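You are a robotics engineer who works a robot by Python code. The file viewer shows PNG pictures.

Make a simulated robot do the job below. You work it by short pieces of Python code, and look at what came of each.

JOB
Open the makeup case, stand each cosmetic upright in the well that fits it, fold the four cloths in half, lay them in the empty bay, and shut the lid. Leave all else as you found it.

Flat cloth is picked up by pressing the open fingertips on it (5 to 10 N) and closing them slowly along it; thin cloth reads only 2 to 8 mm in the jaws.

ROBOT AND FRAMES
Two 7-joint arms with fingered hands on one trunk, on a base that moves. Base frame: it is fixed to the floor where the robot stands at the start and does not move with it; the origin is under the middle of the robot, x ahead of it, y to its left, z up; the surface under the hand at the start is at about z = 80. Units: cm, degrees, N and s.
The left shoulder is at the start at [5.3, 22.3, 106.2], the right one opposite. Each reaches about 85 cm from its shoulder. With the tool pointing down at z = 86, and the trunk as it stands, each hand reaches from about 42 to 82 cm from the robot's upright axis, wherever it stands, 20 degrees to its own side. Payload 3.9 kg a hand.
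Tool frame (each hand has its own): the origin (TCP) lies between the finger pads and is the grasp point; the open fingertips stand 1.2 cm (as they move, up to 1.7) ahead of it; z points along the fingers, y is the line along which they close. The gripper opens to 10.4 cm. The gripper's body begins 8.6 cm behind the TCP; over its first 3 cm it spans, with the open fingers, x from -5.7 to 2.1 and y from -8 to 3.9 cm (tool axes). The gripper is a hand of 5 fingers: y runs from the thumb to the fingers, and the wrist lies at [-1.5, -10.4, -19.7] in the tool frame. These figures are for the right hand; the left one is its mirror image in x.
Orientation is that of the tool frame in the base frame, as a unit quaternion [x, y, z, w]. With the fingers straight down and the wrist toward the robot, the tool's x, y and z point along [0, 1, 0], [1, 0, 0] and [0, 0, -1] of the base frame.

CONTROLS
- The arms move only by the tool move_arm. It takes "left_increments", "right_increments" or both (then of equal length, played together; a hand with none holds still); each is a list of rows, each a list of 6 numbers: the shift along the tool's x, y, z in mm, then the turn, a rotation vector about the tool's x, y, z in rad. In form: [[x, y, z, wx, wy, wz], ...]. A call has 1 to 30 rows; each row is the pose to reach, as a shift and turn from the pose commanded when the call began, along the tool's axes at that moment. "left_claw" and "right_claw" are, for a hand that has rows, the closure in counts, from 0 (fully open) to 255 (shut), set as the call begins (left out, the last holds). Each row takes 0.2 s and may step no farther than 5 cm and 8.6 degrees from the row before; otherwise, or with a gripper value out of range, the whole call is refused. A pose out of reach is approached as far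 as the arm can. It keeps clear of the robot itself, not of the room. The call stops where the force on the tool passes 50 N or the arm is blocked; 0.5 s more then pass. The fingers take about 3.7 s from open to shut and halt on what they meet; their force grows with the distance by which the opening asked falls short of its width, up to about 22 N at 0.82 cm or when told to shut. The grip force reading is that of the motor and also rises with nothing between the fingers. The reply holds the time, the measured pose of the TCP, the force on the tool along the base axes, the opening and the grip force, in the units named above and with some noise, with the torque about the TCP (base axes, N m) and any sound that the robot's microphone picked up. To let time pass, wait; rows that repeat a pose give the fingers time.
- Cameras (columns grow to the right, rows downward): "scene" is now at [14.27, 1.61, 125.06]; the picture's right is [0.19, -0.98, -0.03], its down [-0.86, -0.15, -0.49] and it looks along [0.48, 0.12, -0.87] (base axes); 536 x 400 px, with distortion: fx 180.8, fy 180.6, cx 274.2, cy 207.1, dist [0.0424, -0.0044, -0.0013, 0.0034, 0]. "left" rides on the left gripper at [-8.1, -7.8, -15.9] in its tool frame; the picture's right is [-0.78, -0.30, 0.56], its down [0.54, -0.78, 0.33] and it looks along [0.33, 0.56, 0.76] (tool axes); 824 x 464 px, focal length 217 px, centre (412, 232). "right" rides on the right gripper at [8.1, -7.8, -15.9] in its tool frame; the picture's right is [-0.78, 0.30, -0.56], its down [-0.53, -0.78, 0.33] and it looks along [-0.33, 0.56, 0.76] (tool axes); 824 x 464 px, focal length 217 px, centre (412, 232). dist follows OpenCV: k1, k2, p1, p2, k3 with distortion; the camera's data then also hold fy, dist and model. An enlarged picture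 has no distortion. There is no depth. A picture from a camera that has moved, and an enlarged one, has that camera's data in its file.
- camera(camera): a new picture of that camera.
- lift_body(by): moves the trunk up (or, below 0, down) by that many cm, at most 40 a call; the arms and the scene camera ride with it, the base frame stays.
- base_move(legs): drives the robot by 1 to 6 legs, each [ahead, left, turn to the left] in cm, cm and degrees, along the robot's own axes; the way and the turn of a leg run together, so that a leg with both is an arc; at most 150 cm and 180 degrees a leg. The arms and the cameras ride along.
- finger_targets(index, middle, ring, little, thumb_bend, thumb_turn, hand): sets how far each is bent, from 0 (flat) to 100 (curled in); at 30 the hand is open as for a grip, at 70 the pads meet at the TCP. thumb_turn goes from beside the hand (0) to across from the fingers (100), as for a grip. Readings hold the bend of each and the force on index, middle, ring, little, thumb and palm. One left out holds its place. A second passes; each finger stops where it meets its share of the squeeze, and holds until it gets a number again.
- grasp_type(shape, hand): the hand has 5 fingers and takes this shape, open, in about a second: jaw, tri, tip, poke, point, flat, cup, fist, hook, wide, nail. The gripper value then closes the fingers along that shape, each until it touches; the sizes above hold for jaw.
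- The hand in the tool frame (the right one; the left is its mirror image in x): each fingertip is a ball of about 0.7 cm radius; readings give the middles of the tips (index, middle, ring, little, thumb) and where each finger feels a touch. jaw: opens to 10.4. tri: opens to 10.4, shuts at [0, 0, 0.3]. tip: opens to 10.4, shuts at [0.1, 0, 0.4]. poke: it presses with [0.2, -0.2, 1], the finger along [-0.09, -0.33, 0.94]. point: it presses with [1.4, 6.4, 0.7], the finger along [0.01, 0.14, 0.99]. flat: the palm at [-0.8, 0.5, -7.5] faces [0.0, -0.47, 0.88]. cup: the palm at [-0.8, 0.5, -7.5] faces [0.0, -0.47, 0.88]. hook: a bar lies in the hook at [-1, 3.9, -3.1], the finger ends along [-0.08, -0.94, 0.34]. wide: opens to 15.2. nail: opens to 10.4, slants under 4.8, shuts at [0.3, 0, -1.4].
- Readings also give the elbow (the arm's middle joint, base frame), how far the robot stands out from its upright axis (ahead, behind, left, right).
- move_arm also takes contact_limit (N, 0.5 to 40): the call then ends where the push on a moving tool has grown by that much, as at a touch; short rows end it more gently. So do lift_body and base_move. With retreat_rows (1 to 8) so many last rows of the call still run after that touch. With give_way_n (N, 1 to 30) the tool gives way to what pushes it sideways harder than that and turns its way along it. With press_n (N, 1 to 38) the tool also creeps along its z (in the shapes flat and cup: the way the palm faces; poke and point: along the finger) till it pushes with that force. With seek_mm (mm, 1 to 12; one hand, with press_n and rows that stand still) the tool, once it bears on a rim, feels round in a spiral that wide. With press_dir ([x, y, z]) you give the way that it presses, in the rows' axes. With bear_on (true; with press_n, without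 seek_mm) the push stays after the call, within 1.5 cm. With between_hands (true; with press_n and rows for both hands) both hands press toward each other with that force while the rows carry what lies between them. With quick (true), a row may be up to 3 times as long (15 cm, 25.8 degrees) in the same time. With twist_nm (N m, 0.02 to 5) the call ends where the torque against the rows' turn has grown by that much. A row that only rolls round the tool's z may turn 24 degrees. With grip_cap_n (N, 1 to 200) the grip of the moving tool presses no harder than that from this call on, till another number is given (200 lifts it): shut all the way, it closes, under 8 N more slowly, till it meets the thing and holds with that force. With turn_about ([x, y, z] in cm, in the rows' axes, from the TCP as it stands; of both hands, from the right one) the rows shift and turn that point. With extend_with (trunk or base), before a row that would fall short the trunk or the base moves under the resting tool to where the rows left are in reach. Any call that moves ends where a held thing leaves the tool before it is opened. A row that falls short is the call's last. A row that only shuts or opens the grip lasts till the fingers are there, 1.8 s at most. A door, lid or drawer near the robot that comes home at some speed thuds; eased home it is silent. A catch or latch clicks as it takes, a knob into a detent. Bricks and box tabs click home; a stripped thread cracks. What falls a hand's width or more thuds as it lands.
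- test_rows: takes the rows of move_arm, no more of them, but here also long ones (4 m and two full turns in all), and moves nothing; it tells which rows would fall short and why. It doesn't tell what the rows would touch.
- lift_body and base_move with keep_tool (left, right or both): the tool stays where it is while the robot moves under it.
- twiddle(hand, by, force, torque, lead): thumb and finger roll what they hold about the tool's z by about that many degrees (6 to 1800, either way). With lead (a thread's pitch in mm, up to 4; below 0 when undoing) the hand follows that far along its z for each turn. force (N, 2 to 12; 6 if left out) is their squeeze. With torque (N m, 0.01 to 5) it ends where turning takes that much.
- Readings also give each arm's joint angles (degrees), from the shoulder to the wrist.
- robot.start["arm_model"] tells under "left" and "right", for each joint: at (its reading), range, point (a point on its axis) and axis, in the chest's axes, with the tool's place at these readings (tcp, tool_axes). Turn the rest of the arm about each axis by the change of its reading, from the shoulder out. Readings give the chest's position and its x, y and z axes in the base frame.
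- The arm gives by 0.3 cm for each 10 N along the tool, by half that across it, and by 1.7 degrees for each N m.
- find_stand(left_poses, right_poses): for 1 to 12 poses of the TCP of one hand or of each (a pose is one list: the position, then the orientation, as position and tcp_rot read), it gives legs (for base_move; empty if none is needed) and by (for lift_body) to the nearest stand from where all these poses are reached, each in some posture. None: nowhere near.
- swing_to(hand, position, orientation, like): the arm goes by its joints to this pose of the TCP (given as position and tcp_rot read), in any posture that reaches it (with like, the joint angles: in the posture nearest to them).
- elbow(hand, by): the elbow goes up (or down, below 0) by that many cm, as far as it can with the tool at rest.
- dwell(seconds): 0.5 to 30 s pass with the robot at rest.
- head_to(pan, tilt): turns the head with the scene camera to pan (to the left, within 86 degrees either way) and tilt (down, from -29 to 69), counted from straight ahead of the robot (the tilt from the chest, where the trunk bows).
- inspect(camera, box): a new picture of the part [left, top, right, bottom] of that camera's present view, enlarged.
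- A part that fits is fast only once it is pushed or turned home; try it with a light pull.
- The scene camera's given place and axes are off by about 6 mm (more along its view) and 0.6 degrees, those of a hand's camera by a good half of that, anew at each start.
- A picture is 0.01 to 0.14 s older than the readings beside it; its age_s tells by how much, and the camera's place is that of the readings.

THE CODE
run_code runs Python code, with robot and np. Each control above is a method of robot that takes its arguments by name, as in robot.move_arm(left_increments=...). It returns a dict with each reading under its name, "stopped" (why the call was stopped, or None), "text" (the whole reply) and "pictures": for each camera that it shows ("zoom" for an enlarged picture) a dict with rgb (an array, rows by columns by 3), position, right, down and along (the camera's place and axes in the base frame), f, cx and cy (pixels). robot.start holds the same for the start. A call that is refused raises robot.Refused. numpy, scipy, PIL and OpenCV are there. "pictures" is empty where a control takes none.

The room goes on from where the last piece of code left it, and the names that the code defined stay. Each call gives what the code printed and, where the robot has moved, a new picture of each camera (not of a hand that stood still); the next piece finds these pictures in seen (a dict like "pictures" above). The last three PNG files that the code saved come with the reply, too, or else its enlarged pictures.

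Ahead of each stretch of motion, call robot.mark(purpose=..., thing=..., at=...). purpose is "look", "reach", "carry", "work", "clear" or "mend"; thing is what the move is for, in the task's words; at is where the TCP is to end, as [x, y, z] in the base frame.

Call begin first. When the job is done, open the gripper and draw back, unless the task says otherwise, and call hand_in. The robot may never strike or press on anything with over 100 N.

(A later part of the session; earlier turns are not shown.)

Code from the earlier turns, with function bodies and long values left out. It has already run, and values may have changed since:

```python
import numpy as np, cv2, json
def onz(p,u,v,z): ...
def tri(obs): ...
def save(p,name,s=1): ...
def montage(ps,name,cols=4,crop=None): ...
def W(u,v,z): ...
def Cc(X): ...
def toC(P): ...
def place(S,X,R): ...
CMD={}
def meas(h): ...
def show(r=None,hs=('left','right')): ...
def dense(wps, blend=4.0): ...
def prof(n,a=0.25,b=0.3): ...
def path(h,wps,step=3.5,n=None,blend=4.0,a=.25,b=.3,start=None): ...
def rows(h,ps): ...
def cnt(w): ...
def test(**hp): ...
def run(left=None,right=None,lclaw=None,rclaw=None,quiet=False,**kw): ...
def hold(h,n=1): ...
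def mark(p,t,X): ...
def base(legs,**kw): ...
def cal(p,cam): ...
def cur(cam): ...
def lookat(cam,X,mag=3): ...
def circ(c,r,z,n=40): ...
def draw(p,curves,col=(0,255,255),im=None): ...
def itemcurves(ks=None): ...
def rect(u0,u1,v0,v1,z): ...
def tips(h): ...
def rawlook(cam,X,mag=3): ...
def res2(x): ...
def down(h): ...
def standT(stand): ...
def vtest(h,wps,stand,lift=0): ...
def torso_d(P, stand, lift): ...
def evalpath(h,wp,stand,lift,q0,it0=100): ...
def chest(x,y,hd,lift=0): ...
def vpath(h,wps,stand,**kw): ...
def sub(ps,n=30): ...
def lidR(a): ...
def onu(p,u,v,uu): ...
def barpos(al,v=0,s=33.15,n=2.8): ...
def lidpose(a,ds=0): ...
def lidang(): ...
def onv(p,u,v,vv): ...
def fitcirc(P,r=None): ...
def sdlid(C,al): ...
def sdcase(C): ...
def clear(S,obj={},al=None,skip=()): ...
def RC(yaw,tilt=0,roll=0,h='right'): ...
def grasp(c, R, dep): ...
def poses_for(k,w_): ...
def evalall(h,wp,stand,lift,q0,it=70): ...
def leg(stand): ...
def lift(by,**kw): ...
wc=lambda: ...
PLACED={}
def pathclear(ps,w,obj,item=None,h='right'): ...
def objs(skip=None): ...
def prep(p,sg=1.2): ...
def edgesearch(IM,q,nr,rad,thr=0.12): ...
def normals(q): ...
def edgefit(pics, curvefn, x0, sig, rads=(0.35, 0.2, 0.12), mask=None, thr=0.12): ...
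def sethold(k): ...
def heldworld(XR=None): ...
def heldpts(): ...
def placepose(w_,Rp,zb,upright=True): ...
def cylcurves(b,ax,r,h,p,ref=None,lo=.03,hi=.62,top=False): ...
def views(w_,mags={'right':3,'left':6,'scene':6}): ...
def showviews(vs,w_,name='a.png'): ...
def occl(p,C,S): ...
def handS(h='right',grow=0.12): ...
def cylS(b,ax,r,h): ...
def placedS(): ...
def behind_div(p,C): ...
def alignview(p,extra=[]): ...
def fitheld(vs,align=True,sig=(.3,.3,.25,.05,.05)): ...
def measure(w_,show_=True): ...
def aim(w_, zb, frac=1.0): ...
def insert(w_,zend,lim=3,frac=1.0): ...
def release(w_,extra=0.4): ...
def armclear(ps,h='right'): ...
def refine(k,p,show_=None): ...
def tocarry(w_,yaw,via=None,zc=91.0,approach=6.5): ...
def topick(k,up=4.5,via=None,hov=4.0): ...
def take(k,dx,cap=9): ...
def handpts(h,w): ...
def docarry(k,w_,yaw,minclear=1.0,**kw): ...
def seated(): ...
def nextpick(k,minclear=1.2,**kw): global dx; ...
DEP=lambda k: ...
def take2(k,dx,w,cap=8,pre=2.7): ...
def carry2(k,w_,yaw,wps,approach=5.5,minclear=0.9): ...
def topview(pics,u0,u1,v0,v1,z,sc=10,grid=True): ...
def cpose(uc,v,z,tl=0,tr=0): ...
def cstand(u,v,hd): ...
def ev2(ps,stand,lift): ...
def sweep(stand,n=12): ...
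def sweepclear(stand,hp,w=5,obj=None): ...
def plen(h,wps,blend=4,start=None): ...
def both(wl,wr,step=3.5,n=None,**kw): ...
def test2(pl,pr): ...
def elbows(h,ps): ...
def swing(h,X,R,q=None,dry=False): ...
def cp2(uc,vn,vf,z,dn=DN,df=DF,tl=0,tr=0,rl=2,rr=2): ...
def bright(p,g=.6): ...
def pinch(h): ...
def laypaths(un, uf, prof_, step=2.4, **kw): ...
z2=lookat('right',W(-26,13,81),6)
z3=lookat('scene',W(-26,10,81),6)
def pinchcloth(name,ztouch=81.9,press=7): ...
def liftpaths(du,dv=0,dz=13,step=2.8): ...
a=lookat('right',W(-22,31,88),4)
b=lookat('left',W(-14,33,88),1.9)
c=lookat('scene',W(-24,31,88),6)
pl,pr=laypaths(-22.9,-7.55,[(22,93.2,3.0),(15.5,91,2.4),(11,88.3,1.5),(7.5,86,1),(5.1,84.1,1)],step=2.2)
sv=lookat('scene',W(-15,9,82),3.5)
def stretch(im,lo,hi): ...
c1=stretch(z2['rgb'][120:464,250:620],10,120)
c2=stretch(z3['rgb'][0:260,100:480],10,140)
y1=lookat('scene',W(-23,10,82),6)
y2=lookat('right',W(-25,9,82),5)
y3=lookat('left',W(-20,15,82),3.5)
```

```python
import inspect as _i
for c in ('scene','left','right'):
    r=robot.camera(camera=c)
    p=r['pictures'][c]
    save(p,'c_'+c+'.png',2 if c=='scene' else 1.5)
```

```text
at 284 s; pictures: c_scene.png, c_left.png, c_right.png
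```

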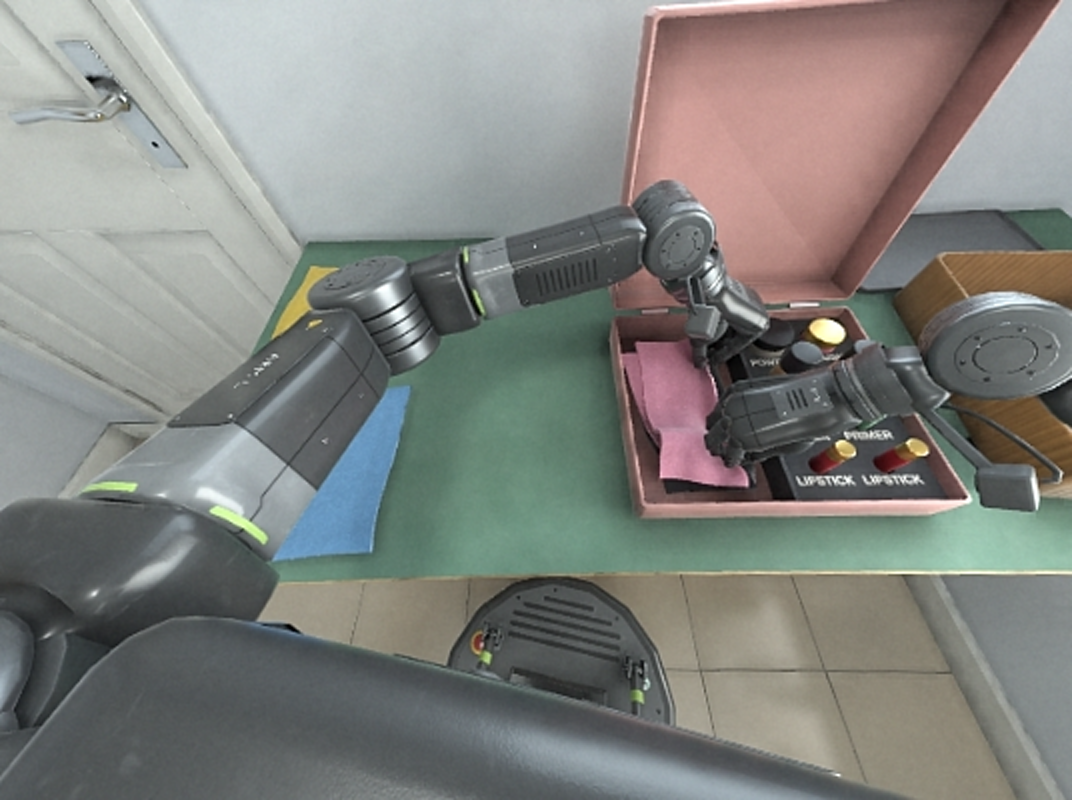

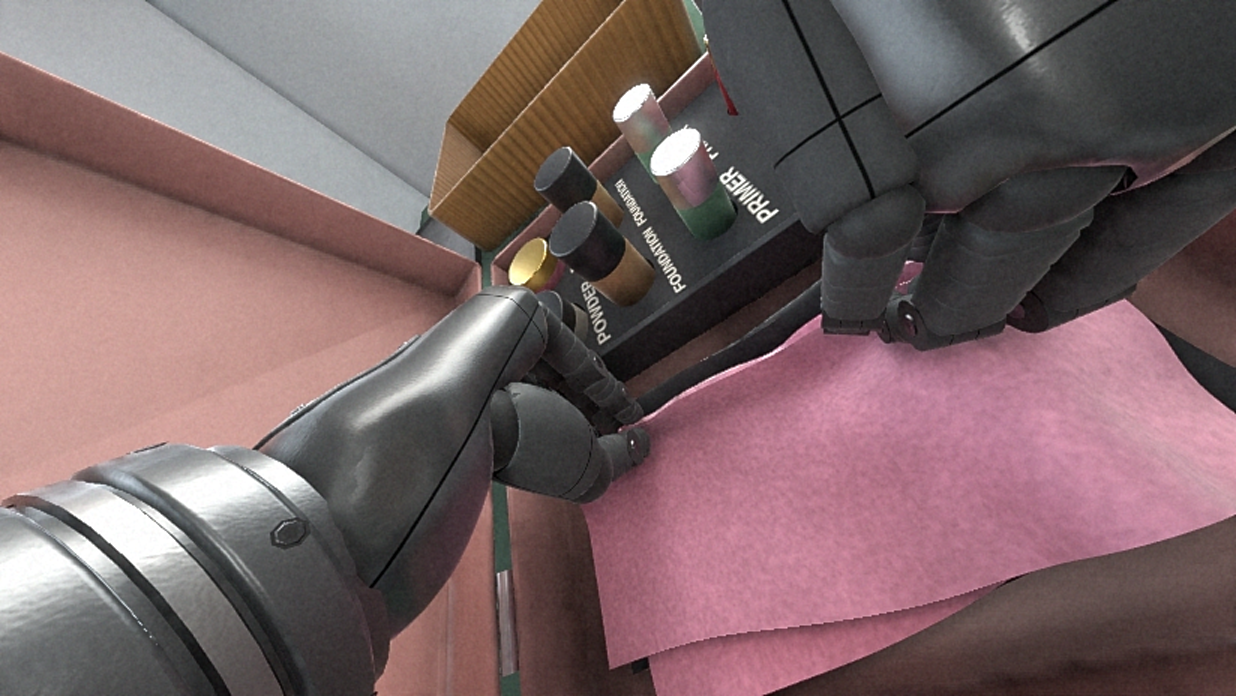

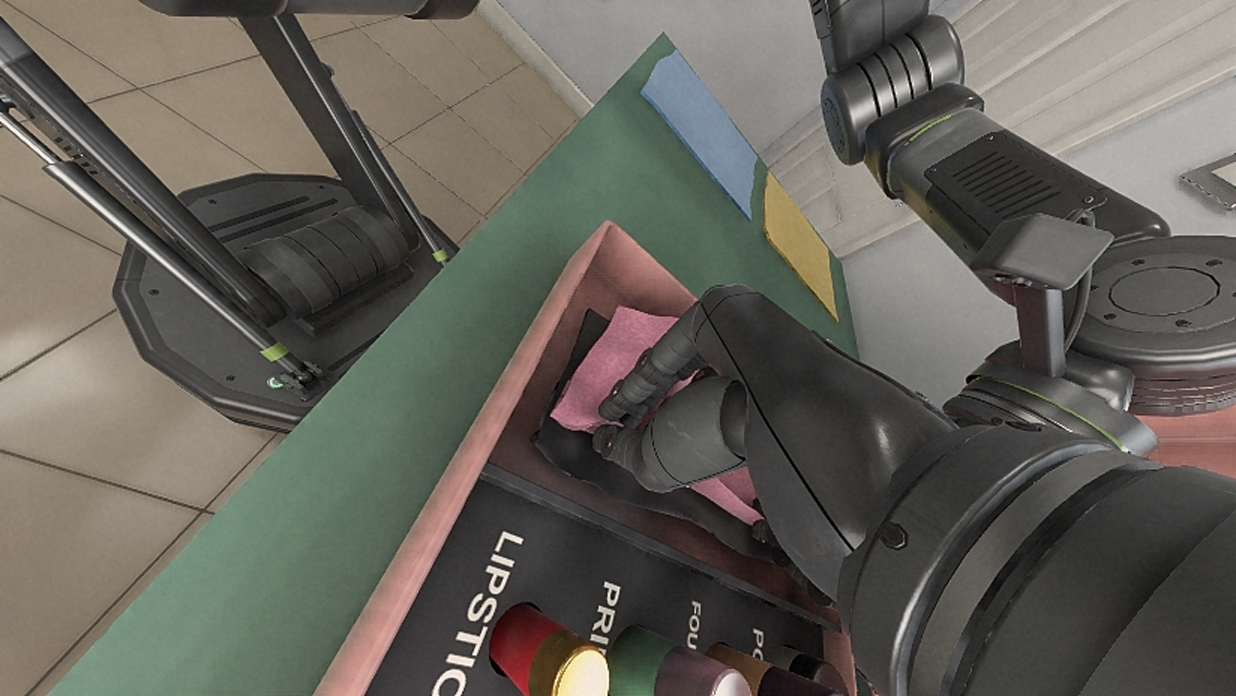

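```python
a=lookat('scene',W(-14,10,82),4.5); save(bright(a,.8),'a.png',2)
b=lookat('left',W(-12,12,82),1.8); save(bright(b,.8),'b.png',1.5)
c=lookat('right',W(-24,9,82),4); save(bright(c,.7),'c.png',1.5)
print(toC(tips('left')),toC(tips('right')))
```

```text
[[-7.98  4.18 83.51]
 [-6.56  4.37 83.59]
 [-4.83  4.22 83.7 ]
 [-3.44  4.02 84.97]
 [-7.61  5.78 83.49]] [[-23.27   5.74  83.6 ]
 [-21.86   5.97  83.37]
 [-20.06   5.94  84.06]
 [-18.66   6.01  85.27]
 [-22.73   4.16  83.49]]
at 284 s; pictures: a.png, b.png, c.png
```

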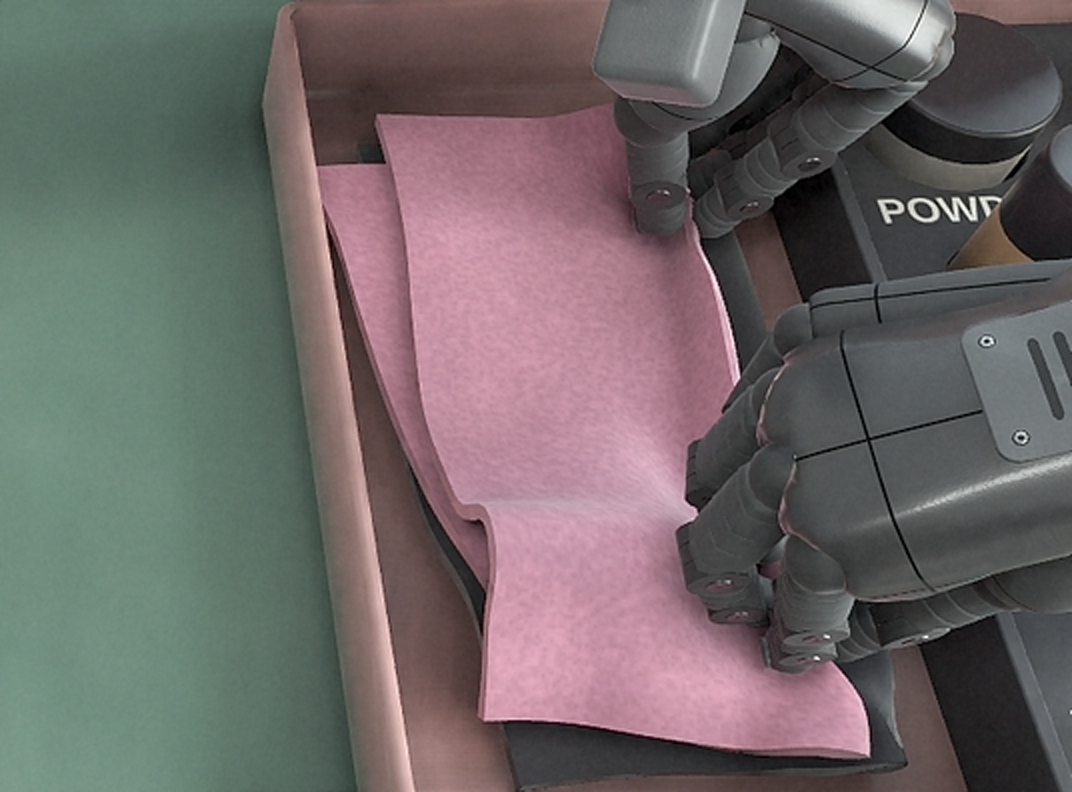

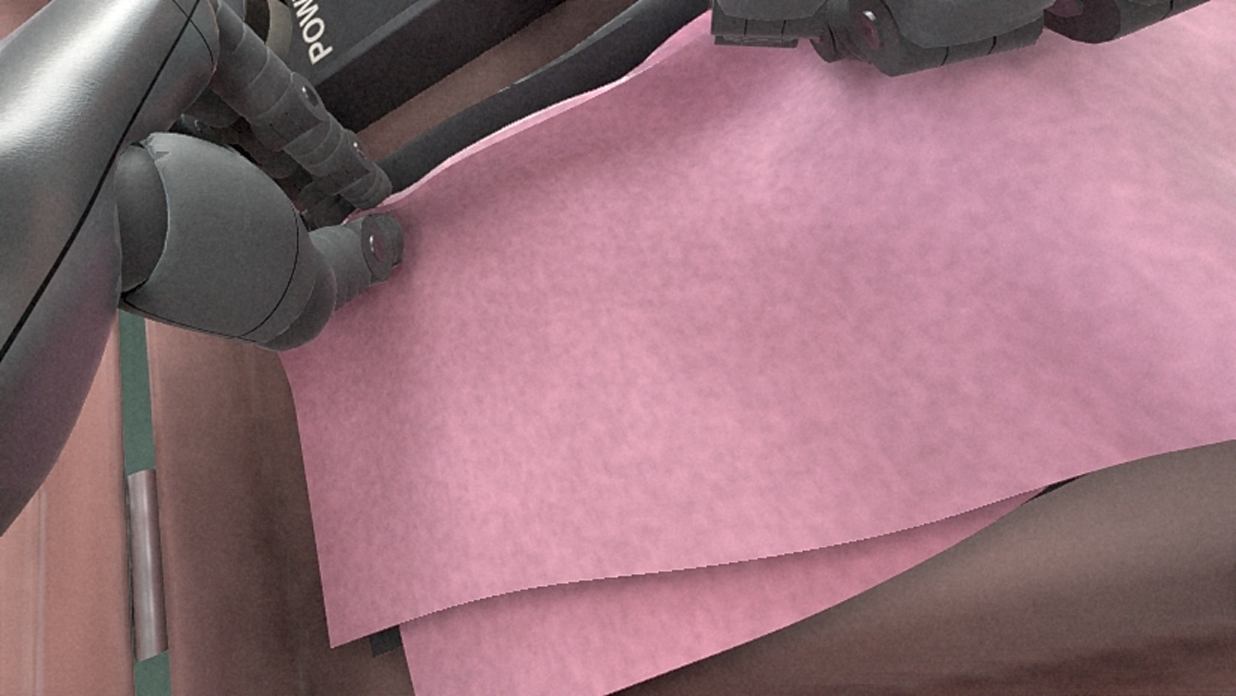

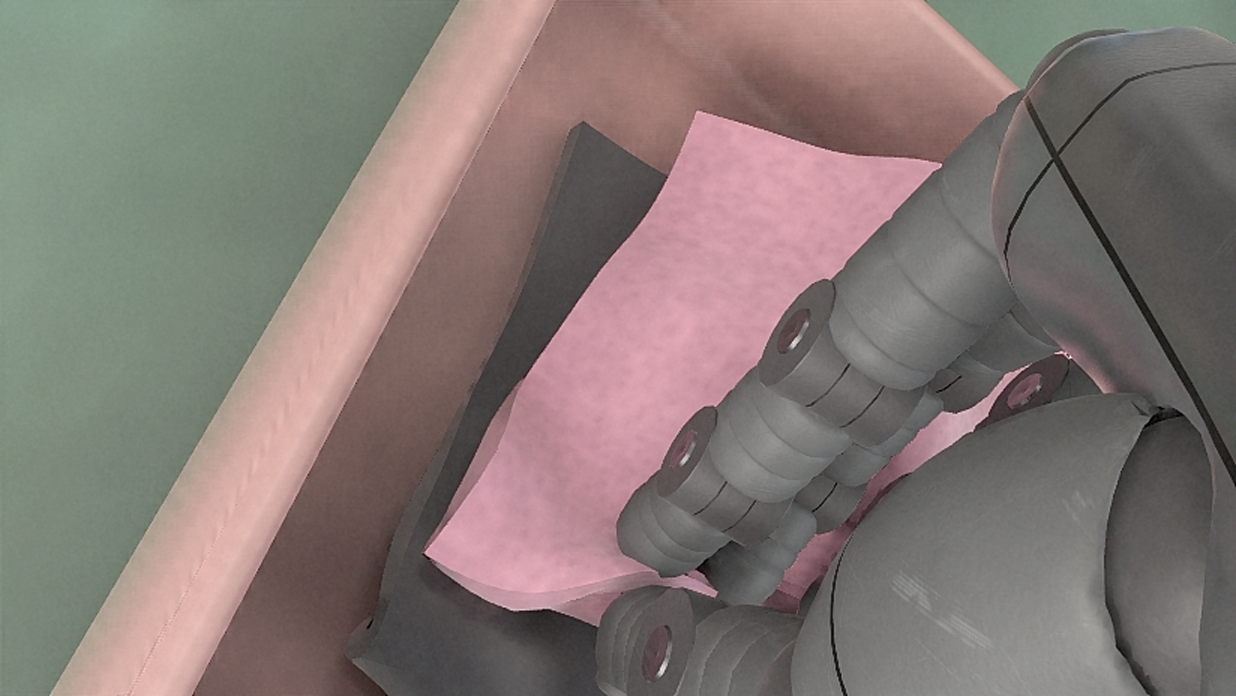

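```python
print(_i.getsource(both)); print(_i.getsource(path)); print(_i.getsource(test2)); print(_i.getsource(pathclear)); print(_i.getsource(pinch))
for h in ('left','right'): print(h,Cc(CMD[h][0]),Cc(meas(h)[0]),Cc(pinch(h)))
def P2(h,u,v,z,R):  # pose whose pinch point is at u,v and TCP at height z
    X0,R0=meas(h); d=R@(R0.T@(pinch(h)-X0))
    X=W(u,v,z)-np.array([d[0],d[1],0]); return (X,R)
ul=Cc(pinch('left'))[0];ur=Cc(pinch('right'))[0]
prof=[(7.0,87.2,90),(10.5,91,84),(14.5,95.5,74),(19,98.3,65),(22,98.3,62)]
wl=[P2('left',ul,v,z,CMD['left'][1]) for v,z,y in prof]
wr=[P2('right',ur,v,z,RC(y,0,2,'right')) for v,z,y in prof]
pl,pr=both(wl,wr,step=2.6,blend=3)
print(len(pl)); test2(pl,pr)
print(pathclear(pl,0.3,PLACED,h='left'),pathclear(pr,0.3,PLACED,h='right'))
```

```text
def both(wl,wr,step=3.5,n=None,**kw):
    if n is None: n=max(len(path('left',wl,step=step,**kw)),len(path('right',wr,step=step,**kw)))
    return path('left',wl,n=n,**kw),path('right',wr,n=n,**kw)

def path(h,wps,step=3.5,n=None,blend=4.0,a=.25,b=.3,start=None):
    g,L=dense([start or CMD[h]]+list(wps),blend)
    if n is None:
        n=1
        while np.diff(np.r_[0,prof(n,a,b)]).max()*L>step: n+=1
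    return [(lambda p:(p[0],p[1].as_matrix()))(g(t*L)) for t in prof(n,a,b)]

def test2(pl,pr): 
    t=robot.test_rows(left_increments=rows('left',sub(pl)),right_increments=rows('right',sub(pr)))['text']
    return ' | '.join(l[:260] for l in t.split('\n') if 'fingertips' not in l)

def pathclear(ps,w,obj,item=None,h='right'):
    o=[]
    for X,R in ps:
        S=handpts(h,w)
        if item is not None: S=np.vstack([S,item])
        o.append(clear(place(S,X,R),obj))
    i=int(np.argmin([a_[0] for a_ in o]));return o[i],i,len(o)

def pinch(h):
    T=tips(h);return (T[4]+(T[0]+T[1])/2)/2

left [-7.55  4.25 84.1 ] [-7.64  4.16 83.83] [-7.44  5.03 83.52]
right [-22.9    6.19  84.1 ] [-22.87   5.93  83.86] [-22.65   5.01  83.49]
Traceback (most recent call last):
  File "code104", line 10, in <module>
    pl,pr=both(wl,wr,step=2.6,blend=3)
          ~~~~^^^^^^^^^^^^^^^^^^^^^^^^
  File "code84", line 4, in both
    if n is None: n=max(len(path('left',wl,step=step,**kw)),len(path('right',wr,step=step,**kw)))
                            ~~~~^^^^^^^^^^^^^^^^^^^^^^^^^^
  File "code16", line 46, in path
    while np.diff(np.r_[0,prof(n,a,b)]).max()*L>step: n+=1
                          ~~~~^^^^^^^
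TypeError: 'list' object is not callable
at 284 s; pictures: none, as the robot has not moved
```

```python
import linecache
src=''.join(linecache.getlines('code16'))
i=src.find('def prof'); j=src.find('\ndef ',i+5)
exec(src[i:j])
pf=[(7.0,87.2,90),(10.5,91,84),(14.5,95.5,74),(19,98.3,65),(22,98.3,62)]
wl=[P2('left',ul,v,z,CMD['left'][1]) for v,z,y in pf]
wr=[P2('right',ur,v,z,RC(y,0,2,'right')) for v,z,y in pf]
pl,pr=both(wl,wr,step=2.6,blend=3)
print(len(pl)); print(test2(pl,pr))
print(pathclear(pl,0.3,PLACED,h='left'),pathclear(pr,0.3,PLACED,h='right'))
def handgap(pl,pr,w=0.3):
    from scipy.spatial import cKDTree
    o=[]
    for (Xl,Rl_),(Xr,Rr_) in zip(pl,pr):
        A=place(handpts('left',w),Xl,Rl_);B=place(handpts('right',w),Xr,Rr_)
        D=np.linalg.norm(A[:,None,:3]-B[None,:,:3],axis=2)
        if A.shape[1]>3: D=D-A[:,None,3]-B[None,:,3]
        o.append(D.min())
    return np.round(o,1)
print(handgap(pl,pr))
```

```text
12
every row is in reach
((1.4, 'case'), 0, 12) ((3.1, 'table'), 0, 12)
[6.4 6.5 6.6 6.7 6.8 6.8 6.6 6.4 6.2 6.2 6.1 6.1]
at 284 s; pictures: scene
```

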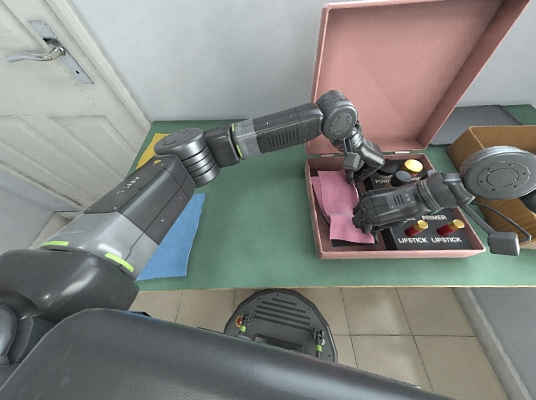

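```python
mark('mend','pink cloth',pr[-1][0])
r=run(left=pl,right=pr)
a=lookat('scene',W(-15,20,90),3); b=lookat('left',W(-15,22,91),1.5); c=lookat('right',W(-23,22,92),2.2)
save(bright(a,.8),'a.png',2);save(bright(b,.8),'b.png',1.3);save(bright(c,.7),'c.png',1.3)
```

```text
t 287.3 stopped: None | base [3.66, 37.07, -17.5] chest [4.38, 36.5, 107.66]
  left uvz [-7.59 21.23 98.02] err [ 0.06  0.09 -0.28] 0.1deg F [-0.7, 0.1, 0.2] M [0.0, -0.01, 0.01] w 0.0 g 15.7 ff [0.0, 0.1, 0.0, 0.0, 0.1, 0.0]
     q [91.5, 32.5, -62.2, 101.6, 95.4, -76.0, -9.3] elbow [-13.  59. 105.]
  right uvz [-22.34  22.68  98.06] err [ 0.04 -0.24 -0.24] 0.6deg F [1.0, -0.2, 1.8] M [-0.12, 0.11, 0.08] w 0.0 g 15.8 ff [0.0, 0.0, 0.0, 0.1, 0.0, 0.1]
     q [113.4, 37.1, -83.1, 130.2, 95.5, -57.7, 23.6] elbow [-32. -17. 115.]
   * left joints allow a turn about the tool's z of : [150.0, -210.0]
   * right joints allow a turn about the tool's z of : [190.0, -200.0]
at 288 s; pictures: scene, right, left, a.png, b.png, c.png
```

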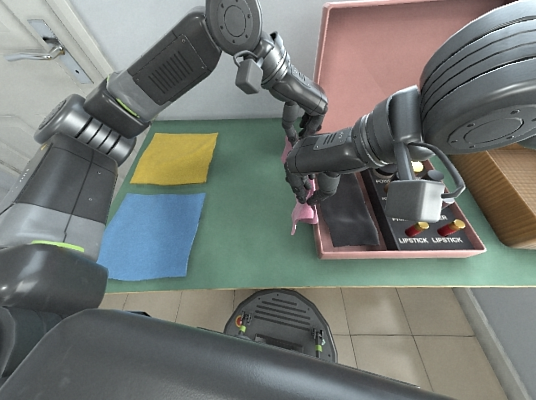

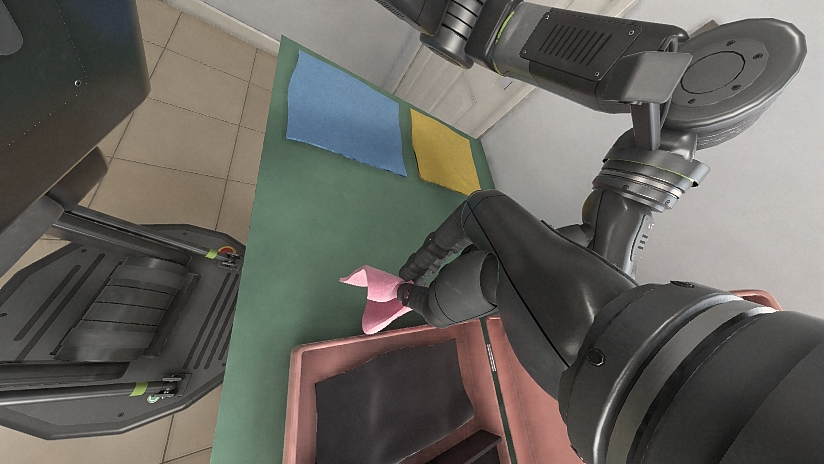

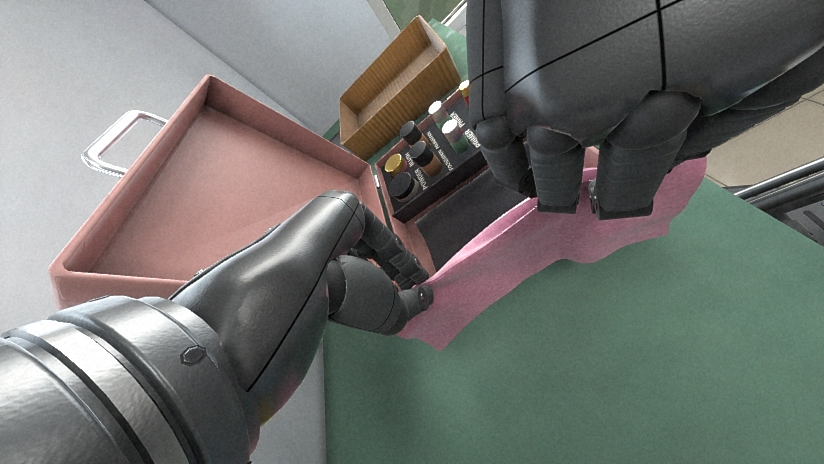

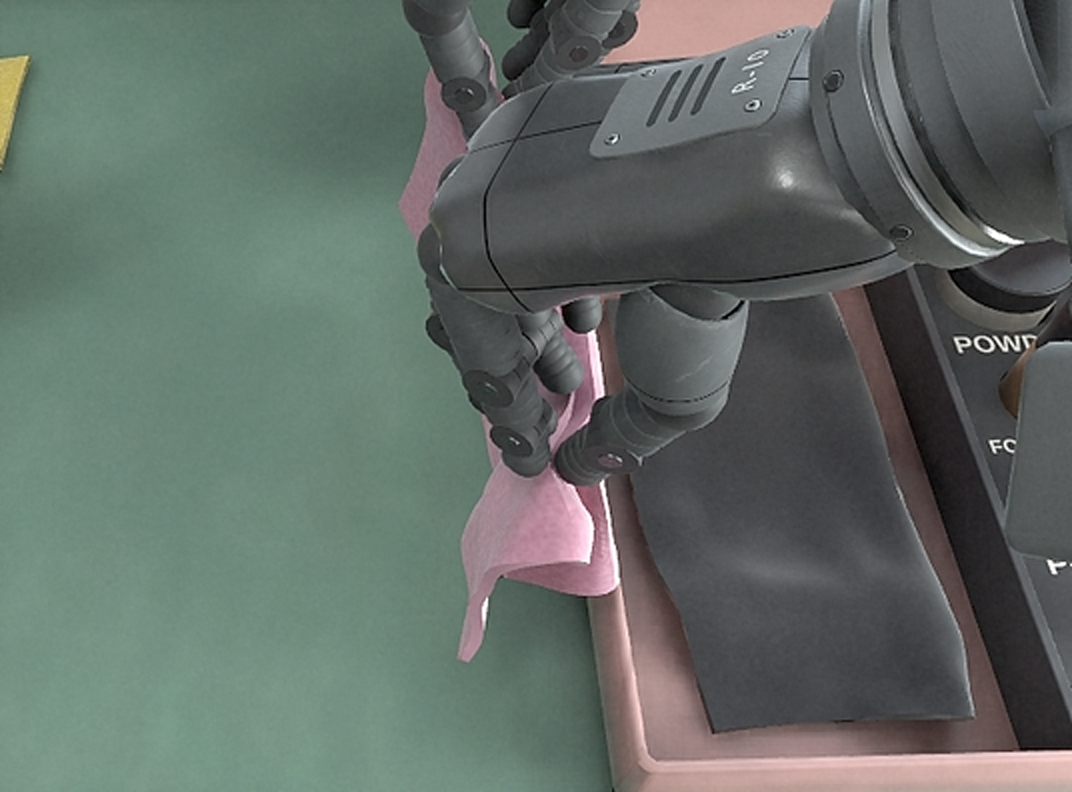

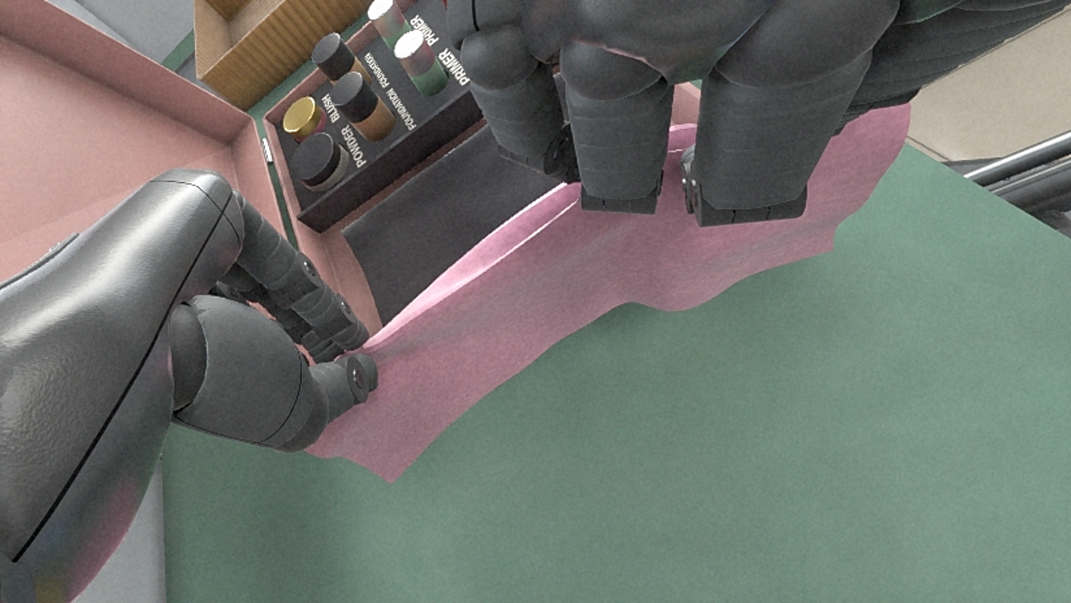

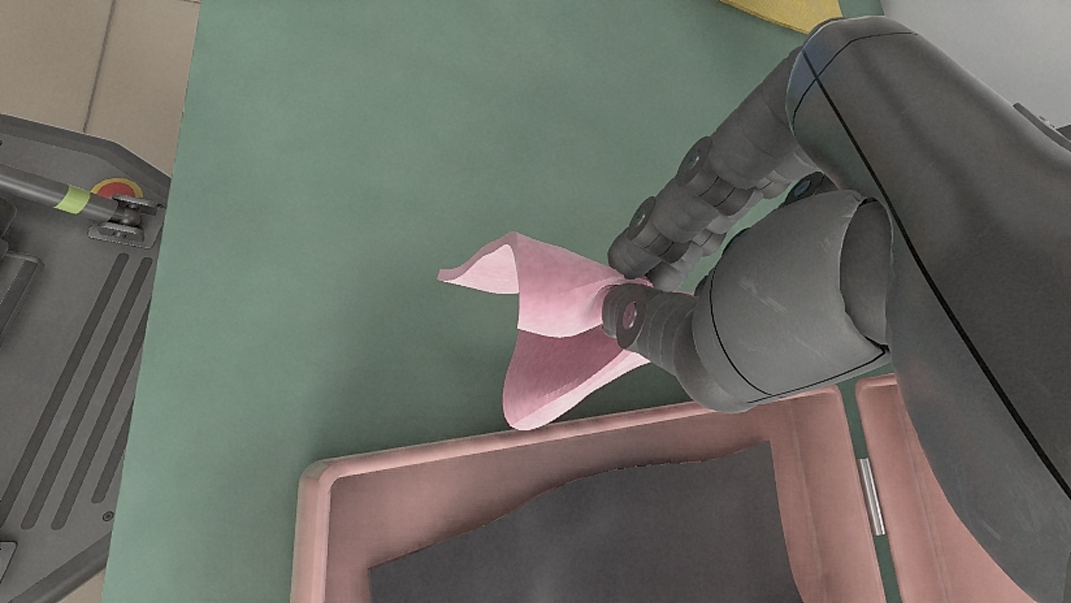

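```python
a=lookat('scene',W(-24,21,92),6); c=lookat('right',W(-25,21.5,93),5); b=lookat('left',W(-22,22,92),3)
save(bright(a,.9),'a.png',2);save(bright(b,.9),'b.png',1.3);save(bright(c,.9),'c.png',1.5)
pa,pb,pc=a,b,c
print(Cc(a['position']),Cc(c['position']),Cc(b['position']))
print(toC(tips('right')),toC(tips('left')))
```

```text
[-40.61  27.47 126.04] [-33.34  18.9  113.49] [-15.58  29.11 113.03]
[[-22.8   22.7   97.83]
 [-21.45  22.26  97.5 ]
 [-19.83  21.39  98.08]
 [-18.5   20.77  99.2 ]
 [-22.95  21.01  97.64]] [[-7.93 21.25 97.7 ]
 [-6.51 21.44 97.78]
 [-4.78 21.29 97.89]
 [-3.39 21.09 99.16]
 [-7.56 22.85 97.68]]
at 292 s; pictures: a.png, b.png, c.png
```

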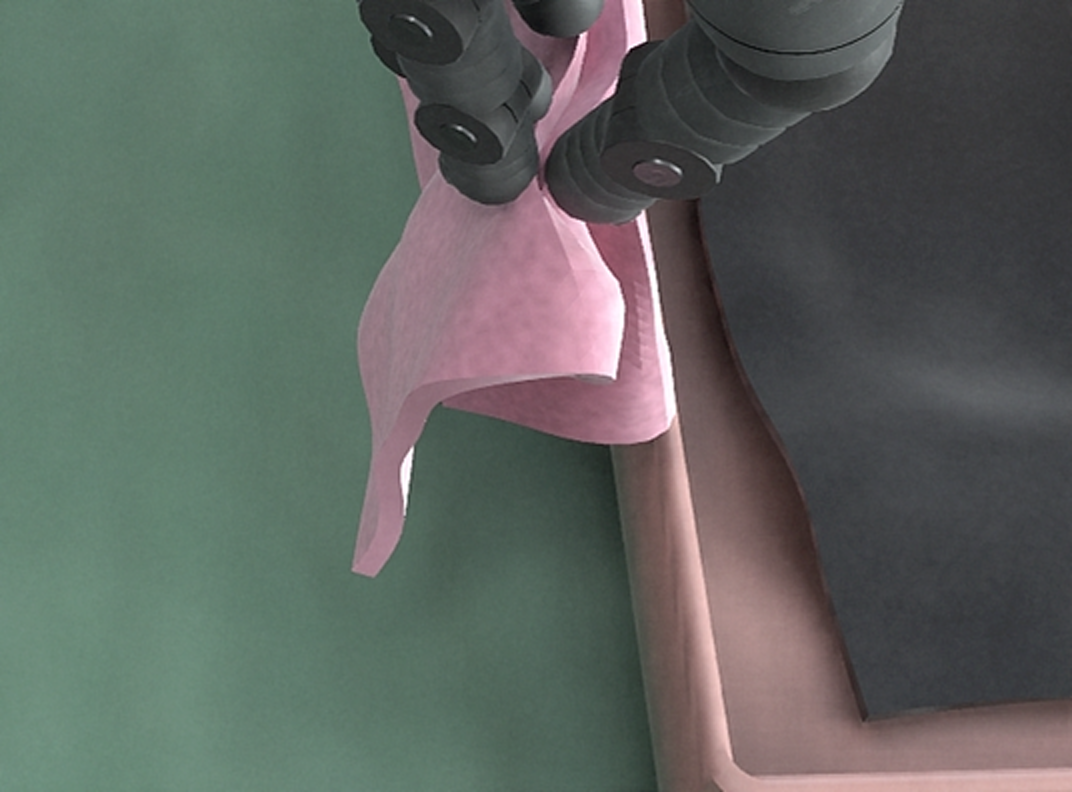

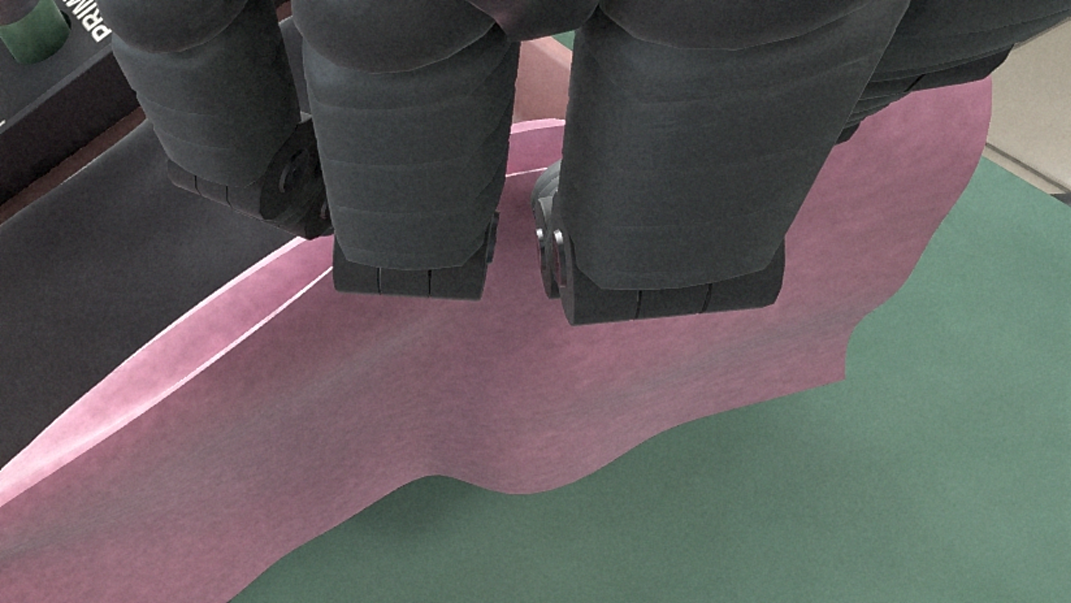

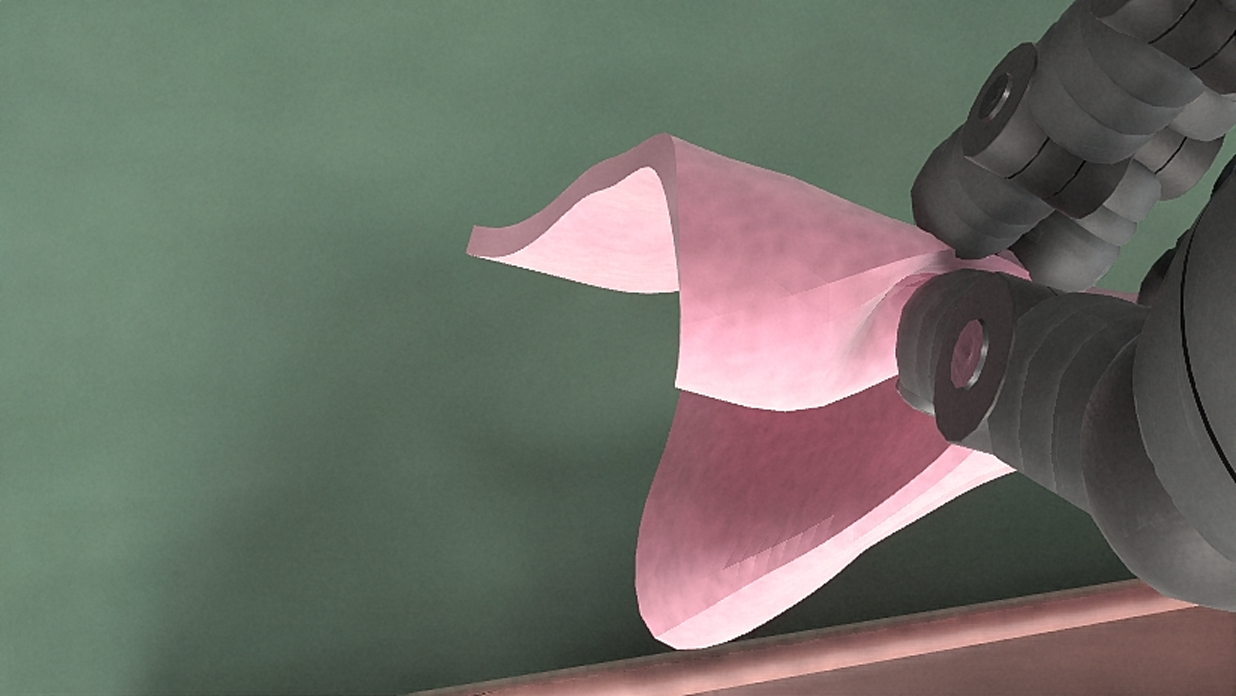

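```python
for nm,(s,r_) in dict(corner=((365,572),(470,242)),foldend=((615,378),(677,386)),flute=((672,422),(657,638)),shoulder=((415,392),(660,150))).items():
    X,e=tri([(pa,s[0]/2,s[1]/2),(pc,r_[0]/1.5,r_[1]/1.5)]);print(nm,Cc(X),e)
X,e=tri([(pa,365/2,572/2),(pb,845/1.3,378/1.3)]);print(Cc(X),e)
for z in (86,88,90,92): print(z,Cc(onz(pa,443/2,404/2,z)))
```

```text
corner [-25.49  24.05  87.84] [0.04, 0.04]
foldend [-25.83  20.78  96.32] [0.01, 0.01]
flute [-22.87  18.05  88.44] [0.02, 0.02]
shoulder [-25.41  23.7   95.15] [0.01, 0.01]
[-25.66  24.34  88.03] [0.29, 0.29]
86 [-21.2   22.03  86.  ]
88 [-22.17  22.3   88.  ]
90 [-23.14  22.57  90.  ]
92 [-24.11  22.85  92.  ]
at 292 s; pictures: none, as the robot has not moved
```

```python
pf=[(24.5,95.5,64),(24.3,92.2,66),(20,91.3,70),(14.5,90.3,72)]
wl=[P2('left',ul,v,z,CMD['left'][1]) for v,z,y in pf]
wr=[P2('right',ur,v,z,RC(y,0,2,'right')) for v,z,y in pf]
pl,pr=both(wl,wr,step=2.2,blend=3)
print(len(pl)); t=test2(pl,pr);print(t)
print(pathclear(pl,0.3,PLACED,h='left'),pathclear(pr,0.3,PLACED,h='right'),handgap(pl,pr).min())
for y in (72,80,90):
    X,R=P2('right',ur,5.3,84.3,RC(y,0,2,'right'));print(y,clear(place(handpts('right',.3),X,R),PLACED),clear(place(handpts('right',1.8),X,R),PLACED))
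if t.startswith('every'):
    mark('mend','pink cloth',pr[-1][0])
    r=run(left=pl,right=pr)
    a=lookat('scene',W(-15,18,86),3.5); b=lookat('left',W(-13,19,86),1.6); c=lookat('right',W(-24,18,86),3)
    save(bright(a,.8),'a.png',2);save(bright(b,.8),'b.png',1.3);save(bright(c,.7),'c.png',1.3)
```

```text
10
every row is in reach
((4.5, 'case'), 7, 10) ((4.2, 'case'), 8, 10) 6.1
72 (2.5, 'table') (2.6, 'table')
80 (2.5, 'table') (2.6, 'table')
90 (2.5, 'table') (2.6, 'table')
t 298.1 stopped: None | base [3.66, 37.07, -17.5] chest [4.34, 36.43, 107.68]
  left uvz [-7.71 13.62 90.  ] err [-0.07 -0.01 -0.3 ] 0.1deg F [-0.4, 0.5, 0.3] M [-0.03, -0.01, 0.03] w 0.0 g 16.2 ff [0.1, 0.0, 0.0, 0.1, 0.0, 0.1]
     q [85.3, 22.2, -69.0, 95.6, 84.4, -67.9, -8.0] elbow [-13.  53. 101.]
  right uvz [-22.61  15.26  90.02] err [-0.01 -0.19 -0.28] 0.3deg F [0.2, -0.2, 0.9] M [-0.04, 0.01, -0.01] w 0.0 g 16.0 ff [0.0, 0.0, 0.1, 0.0, 0.0, 0.0]
     q [101.2, 52.4, -88.5, 131.8, 98.2, -52.8, -6.2] elbow [-38. -23. 108.]
   * left joints allow a turn about the tool's z of : [140.0, -190.0]
   * right joints allow a turn about the tool's z of : [40.0, -190.0]
at 298 s; pictures: scene, right, left, a.png, b.png, c.png
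```

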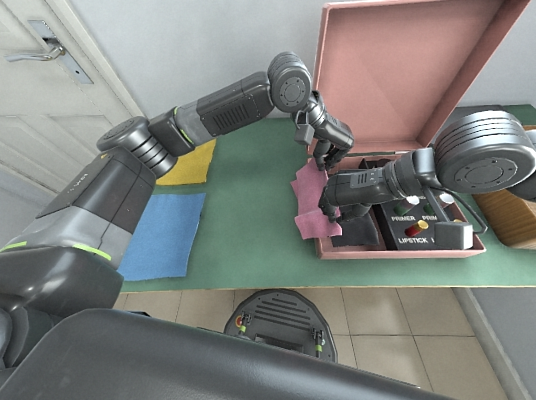

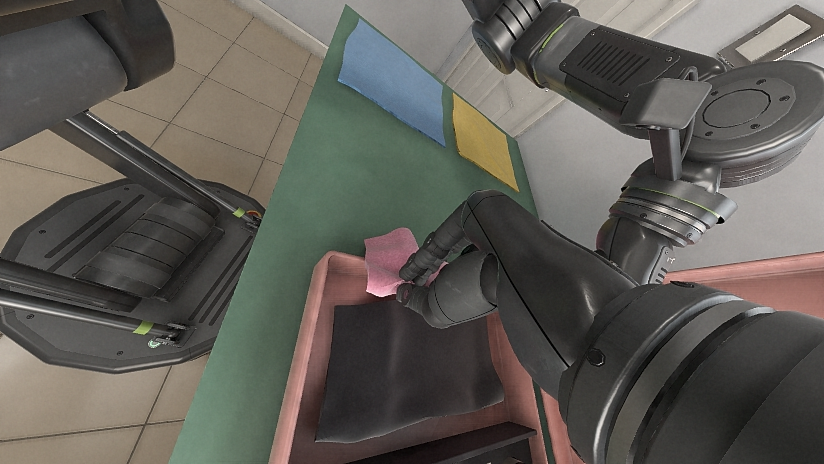

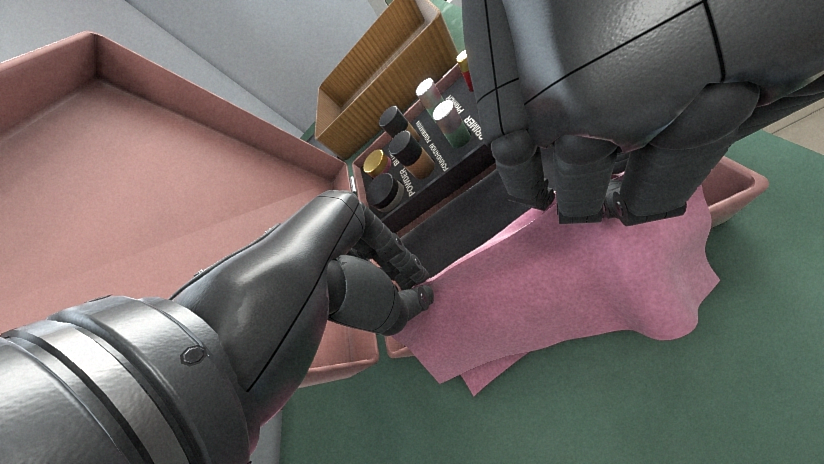

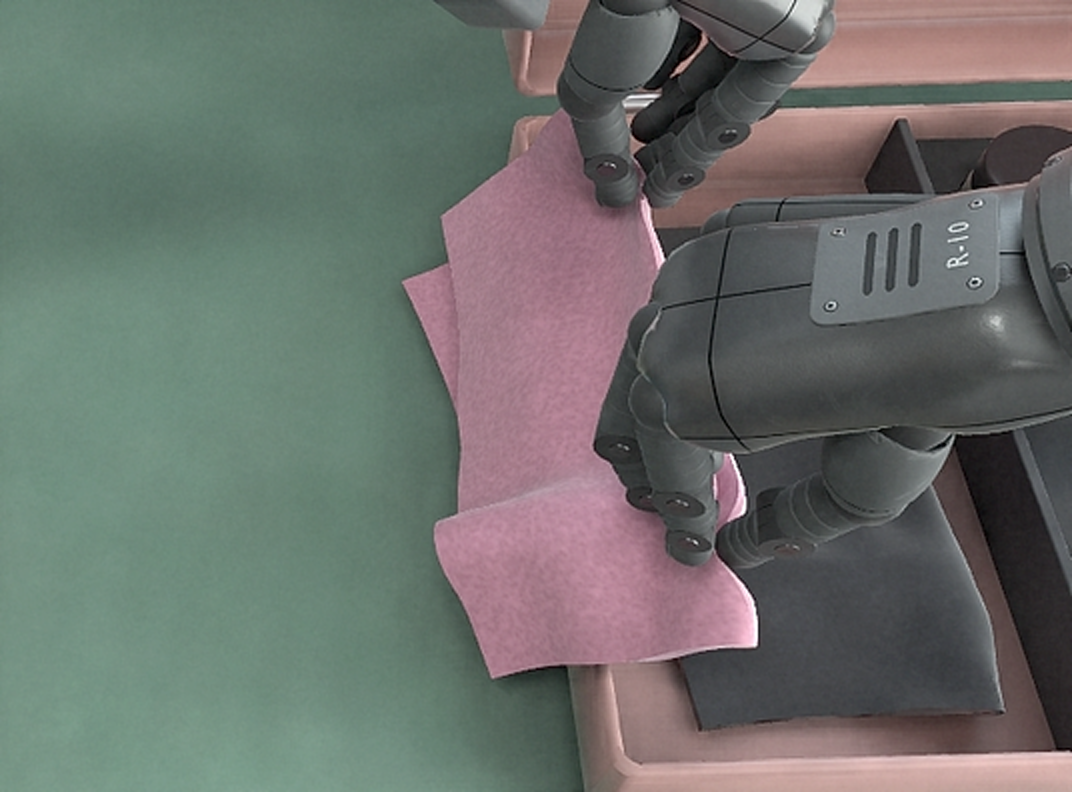

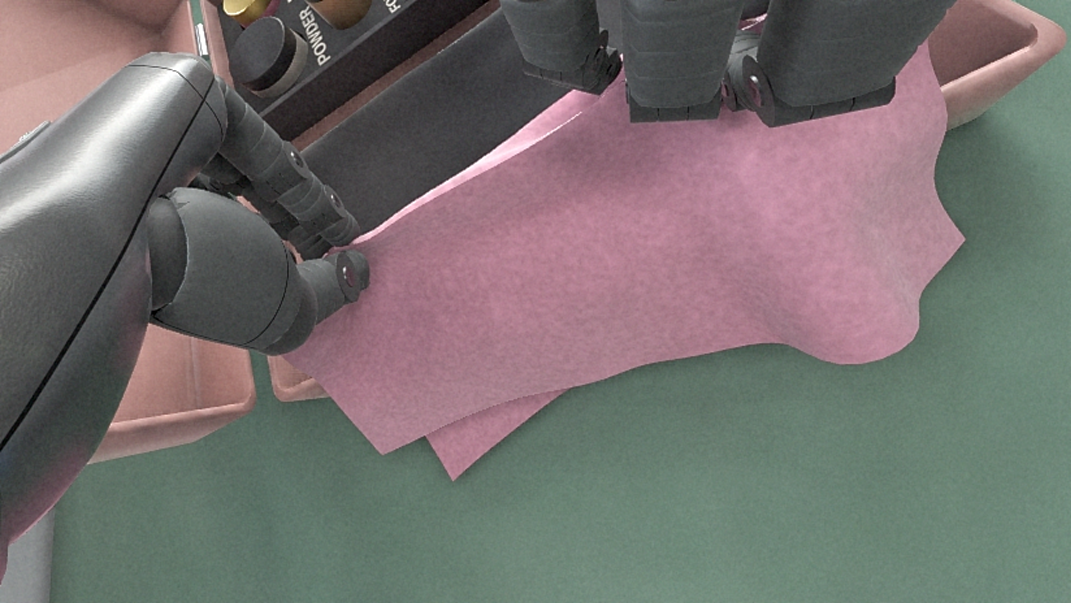

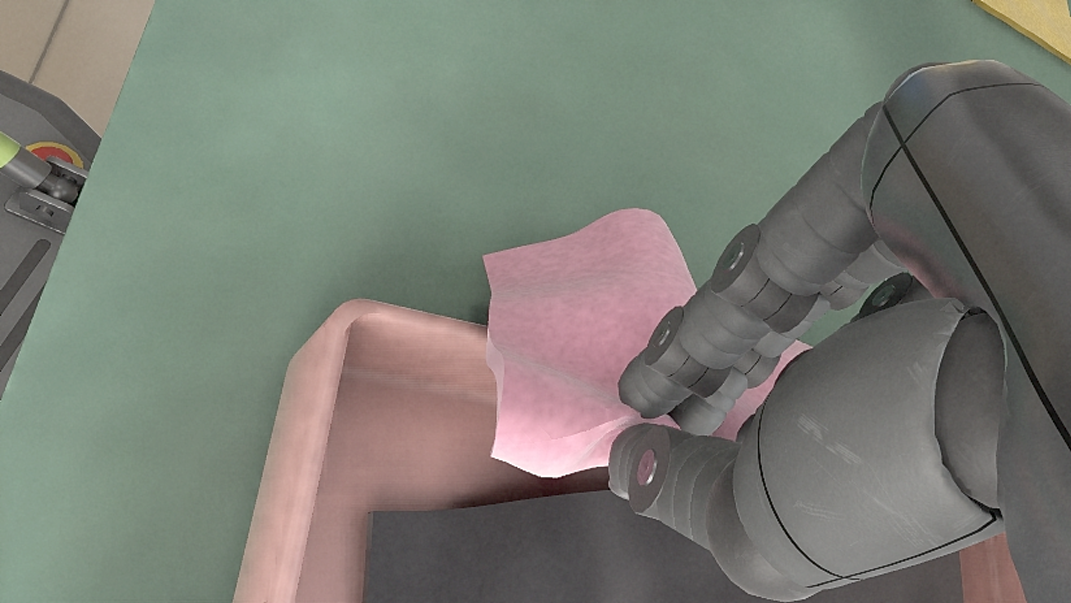

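```python
pa,pb,pc=a,b,c
for nm,(s,l_) in dict(topfar=((443,217),(385,453)),lowfar=((404,283),(454,480)),topnear=((493,678),(964,239))).items():
    X,e=tri([(pa,s[0]/2,s[1]/2),(pb,l_[0]/1.3,l_[1]/1.3)]);print(nm,Cc(X),e)
for nm,(s,l_) in dict(topnear=((493,678),(484,256)),foldend=((757,646),(491,457))).items():
    X,e=tri([(pa,s[0]/2,s[1]/2),(pc,l_[0]/1.3,l_[1]/1.3)]);print(nm,Cc(X),e)
print(Cc(pinch('left')),Cc(pinch('right')))
a=lookat('scene',W(-24,16,86),6); c=lookat('right',W(-26,17,86),6); b=lookat('right',W(-26,9,81),4)
save(bright(a,.8),'a.png',2);save(bright(c,.8),'b.png',1.5);save(bright(b,.5),'c.png',1.5)
```

```text
topfar [-3.37 21.09 83.19] [0.21, 0.21]
lowfar [-5.09 22.85 80.79] [0.26, 0.26]
topnear [-24.69  20.91  82.25] [0.21, 0.21]
topnear [-24.59  20.69  82.26] [0.13, 0.13]
foldend [-26.17  13.29  88.76] [0.08, 0.08]
[-7.5  14.49 89.69] [-22.71  14.32  89.64]
at 298 s; pictures: a.png, b.png, c.png
```

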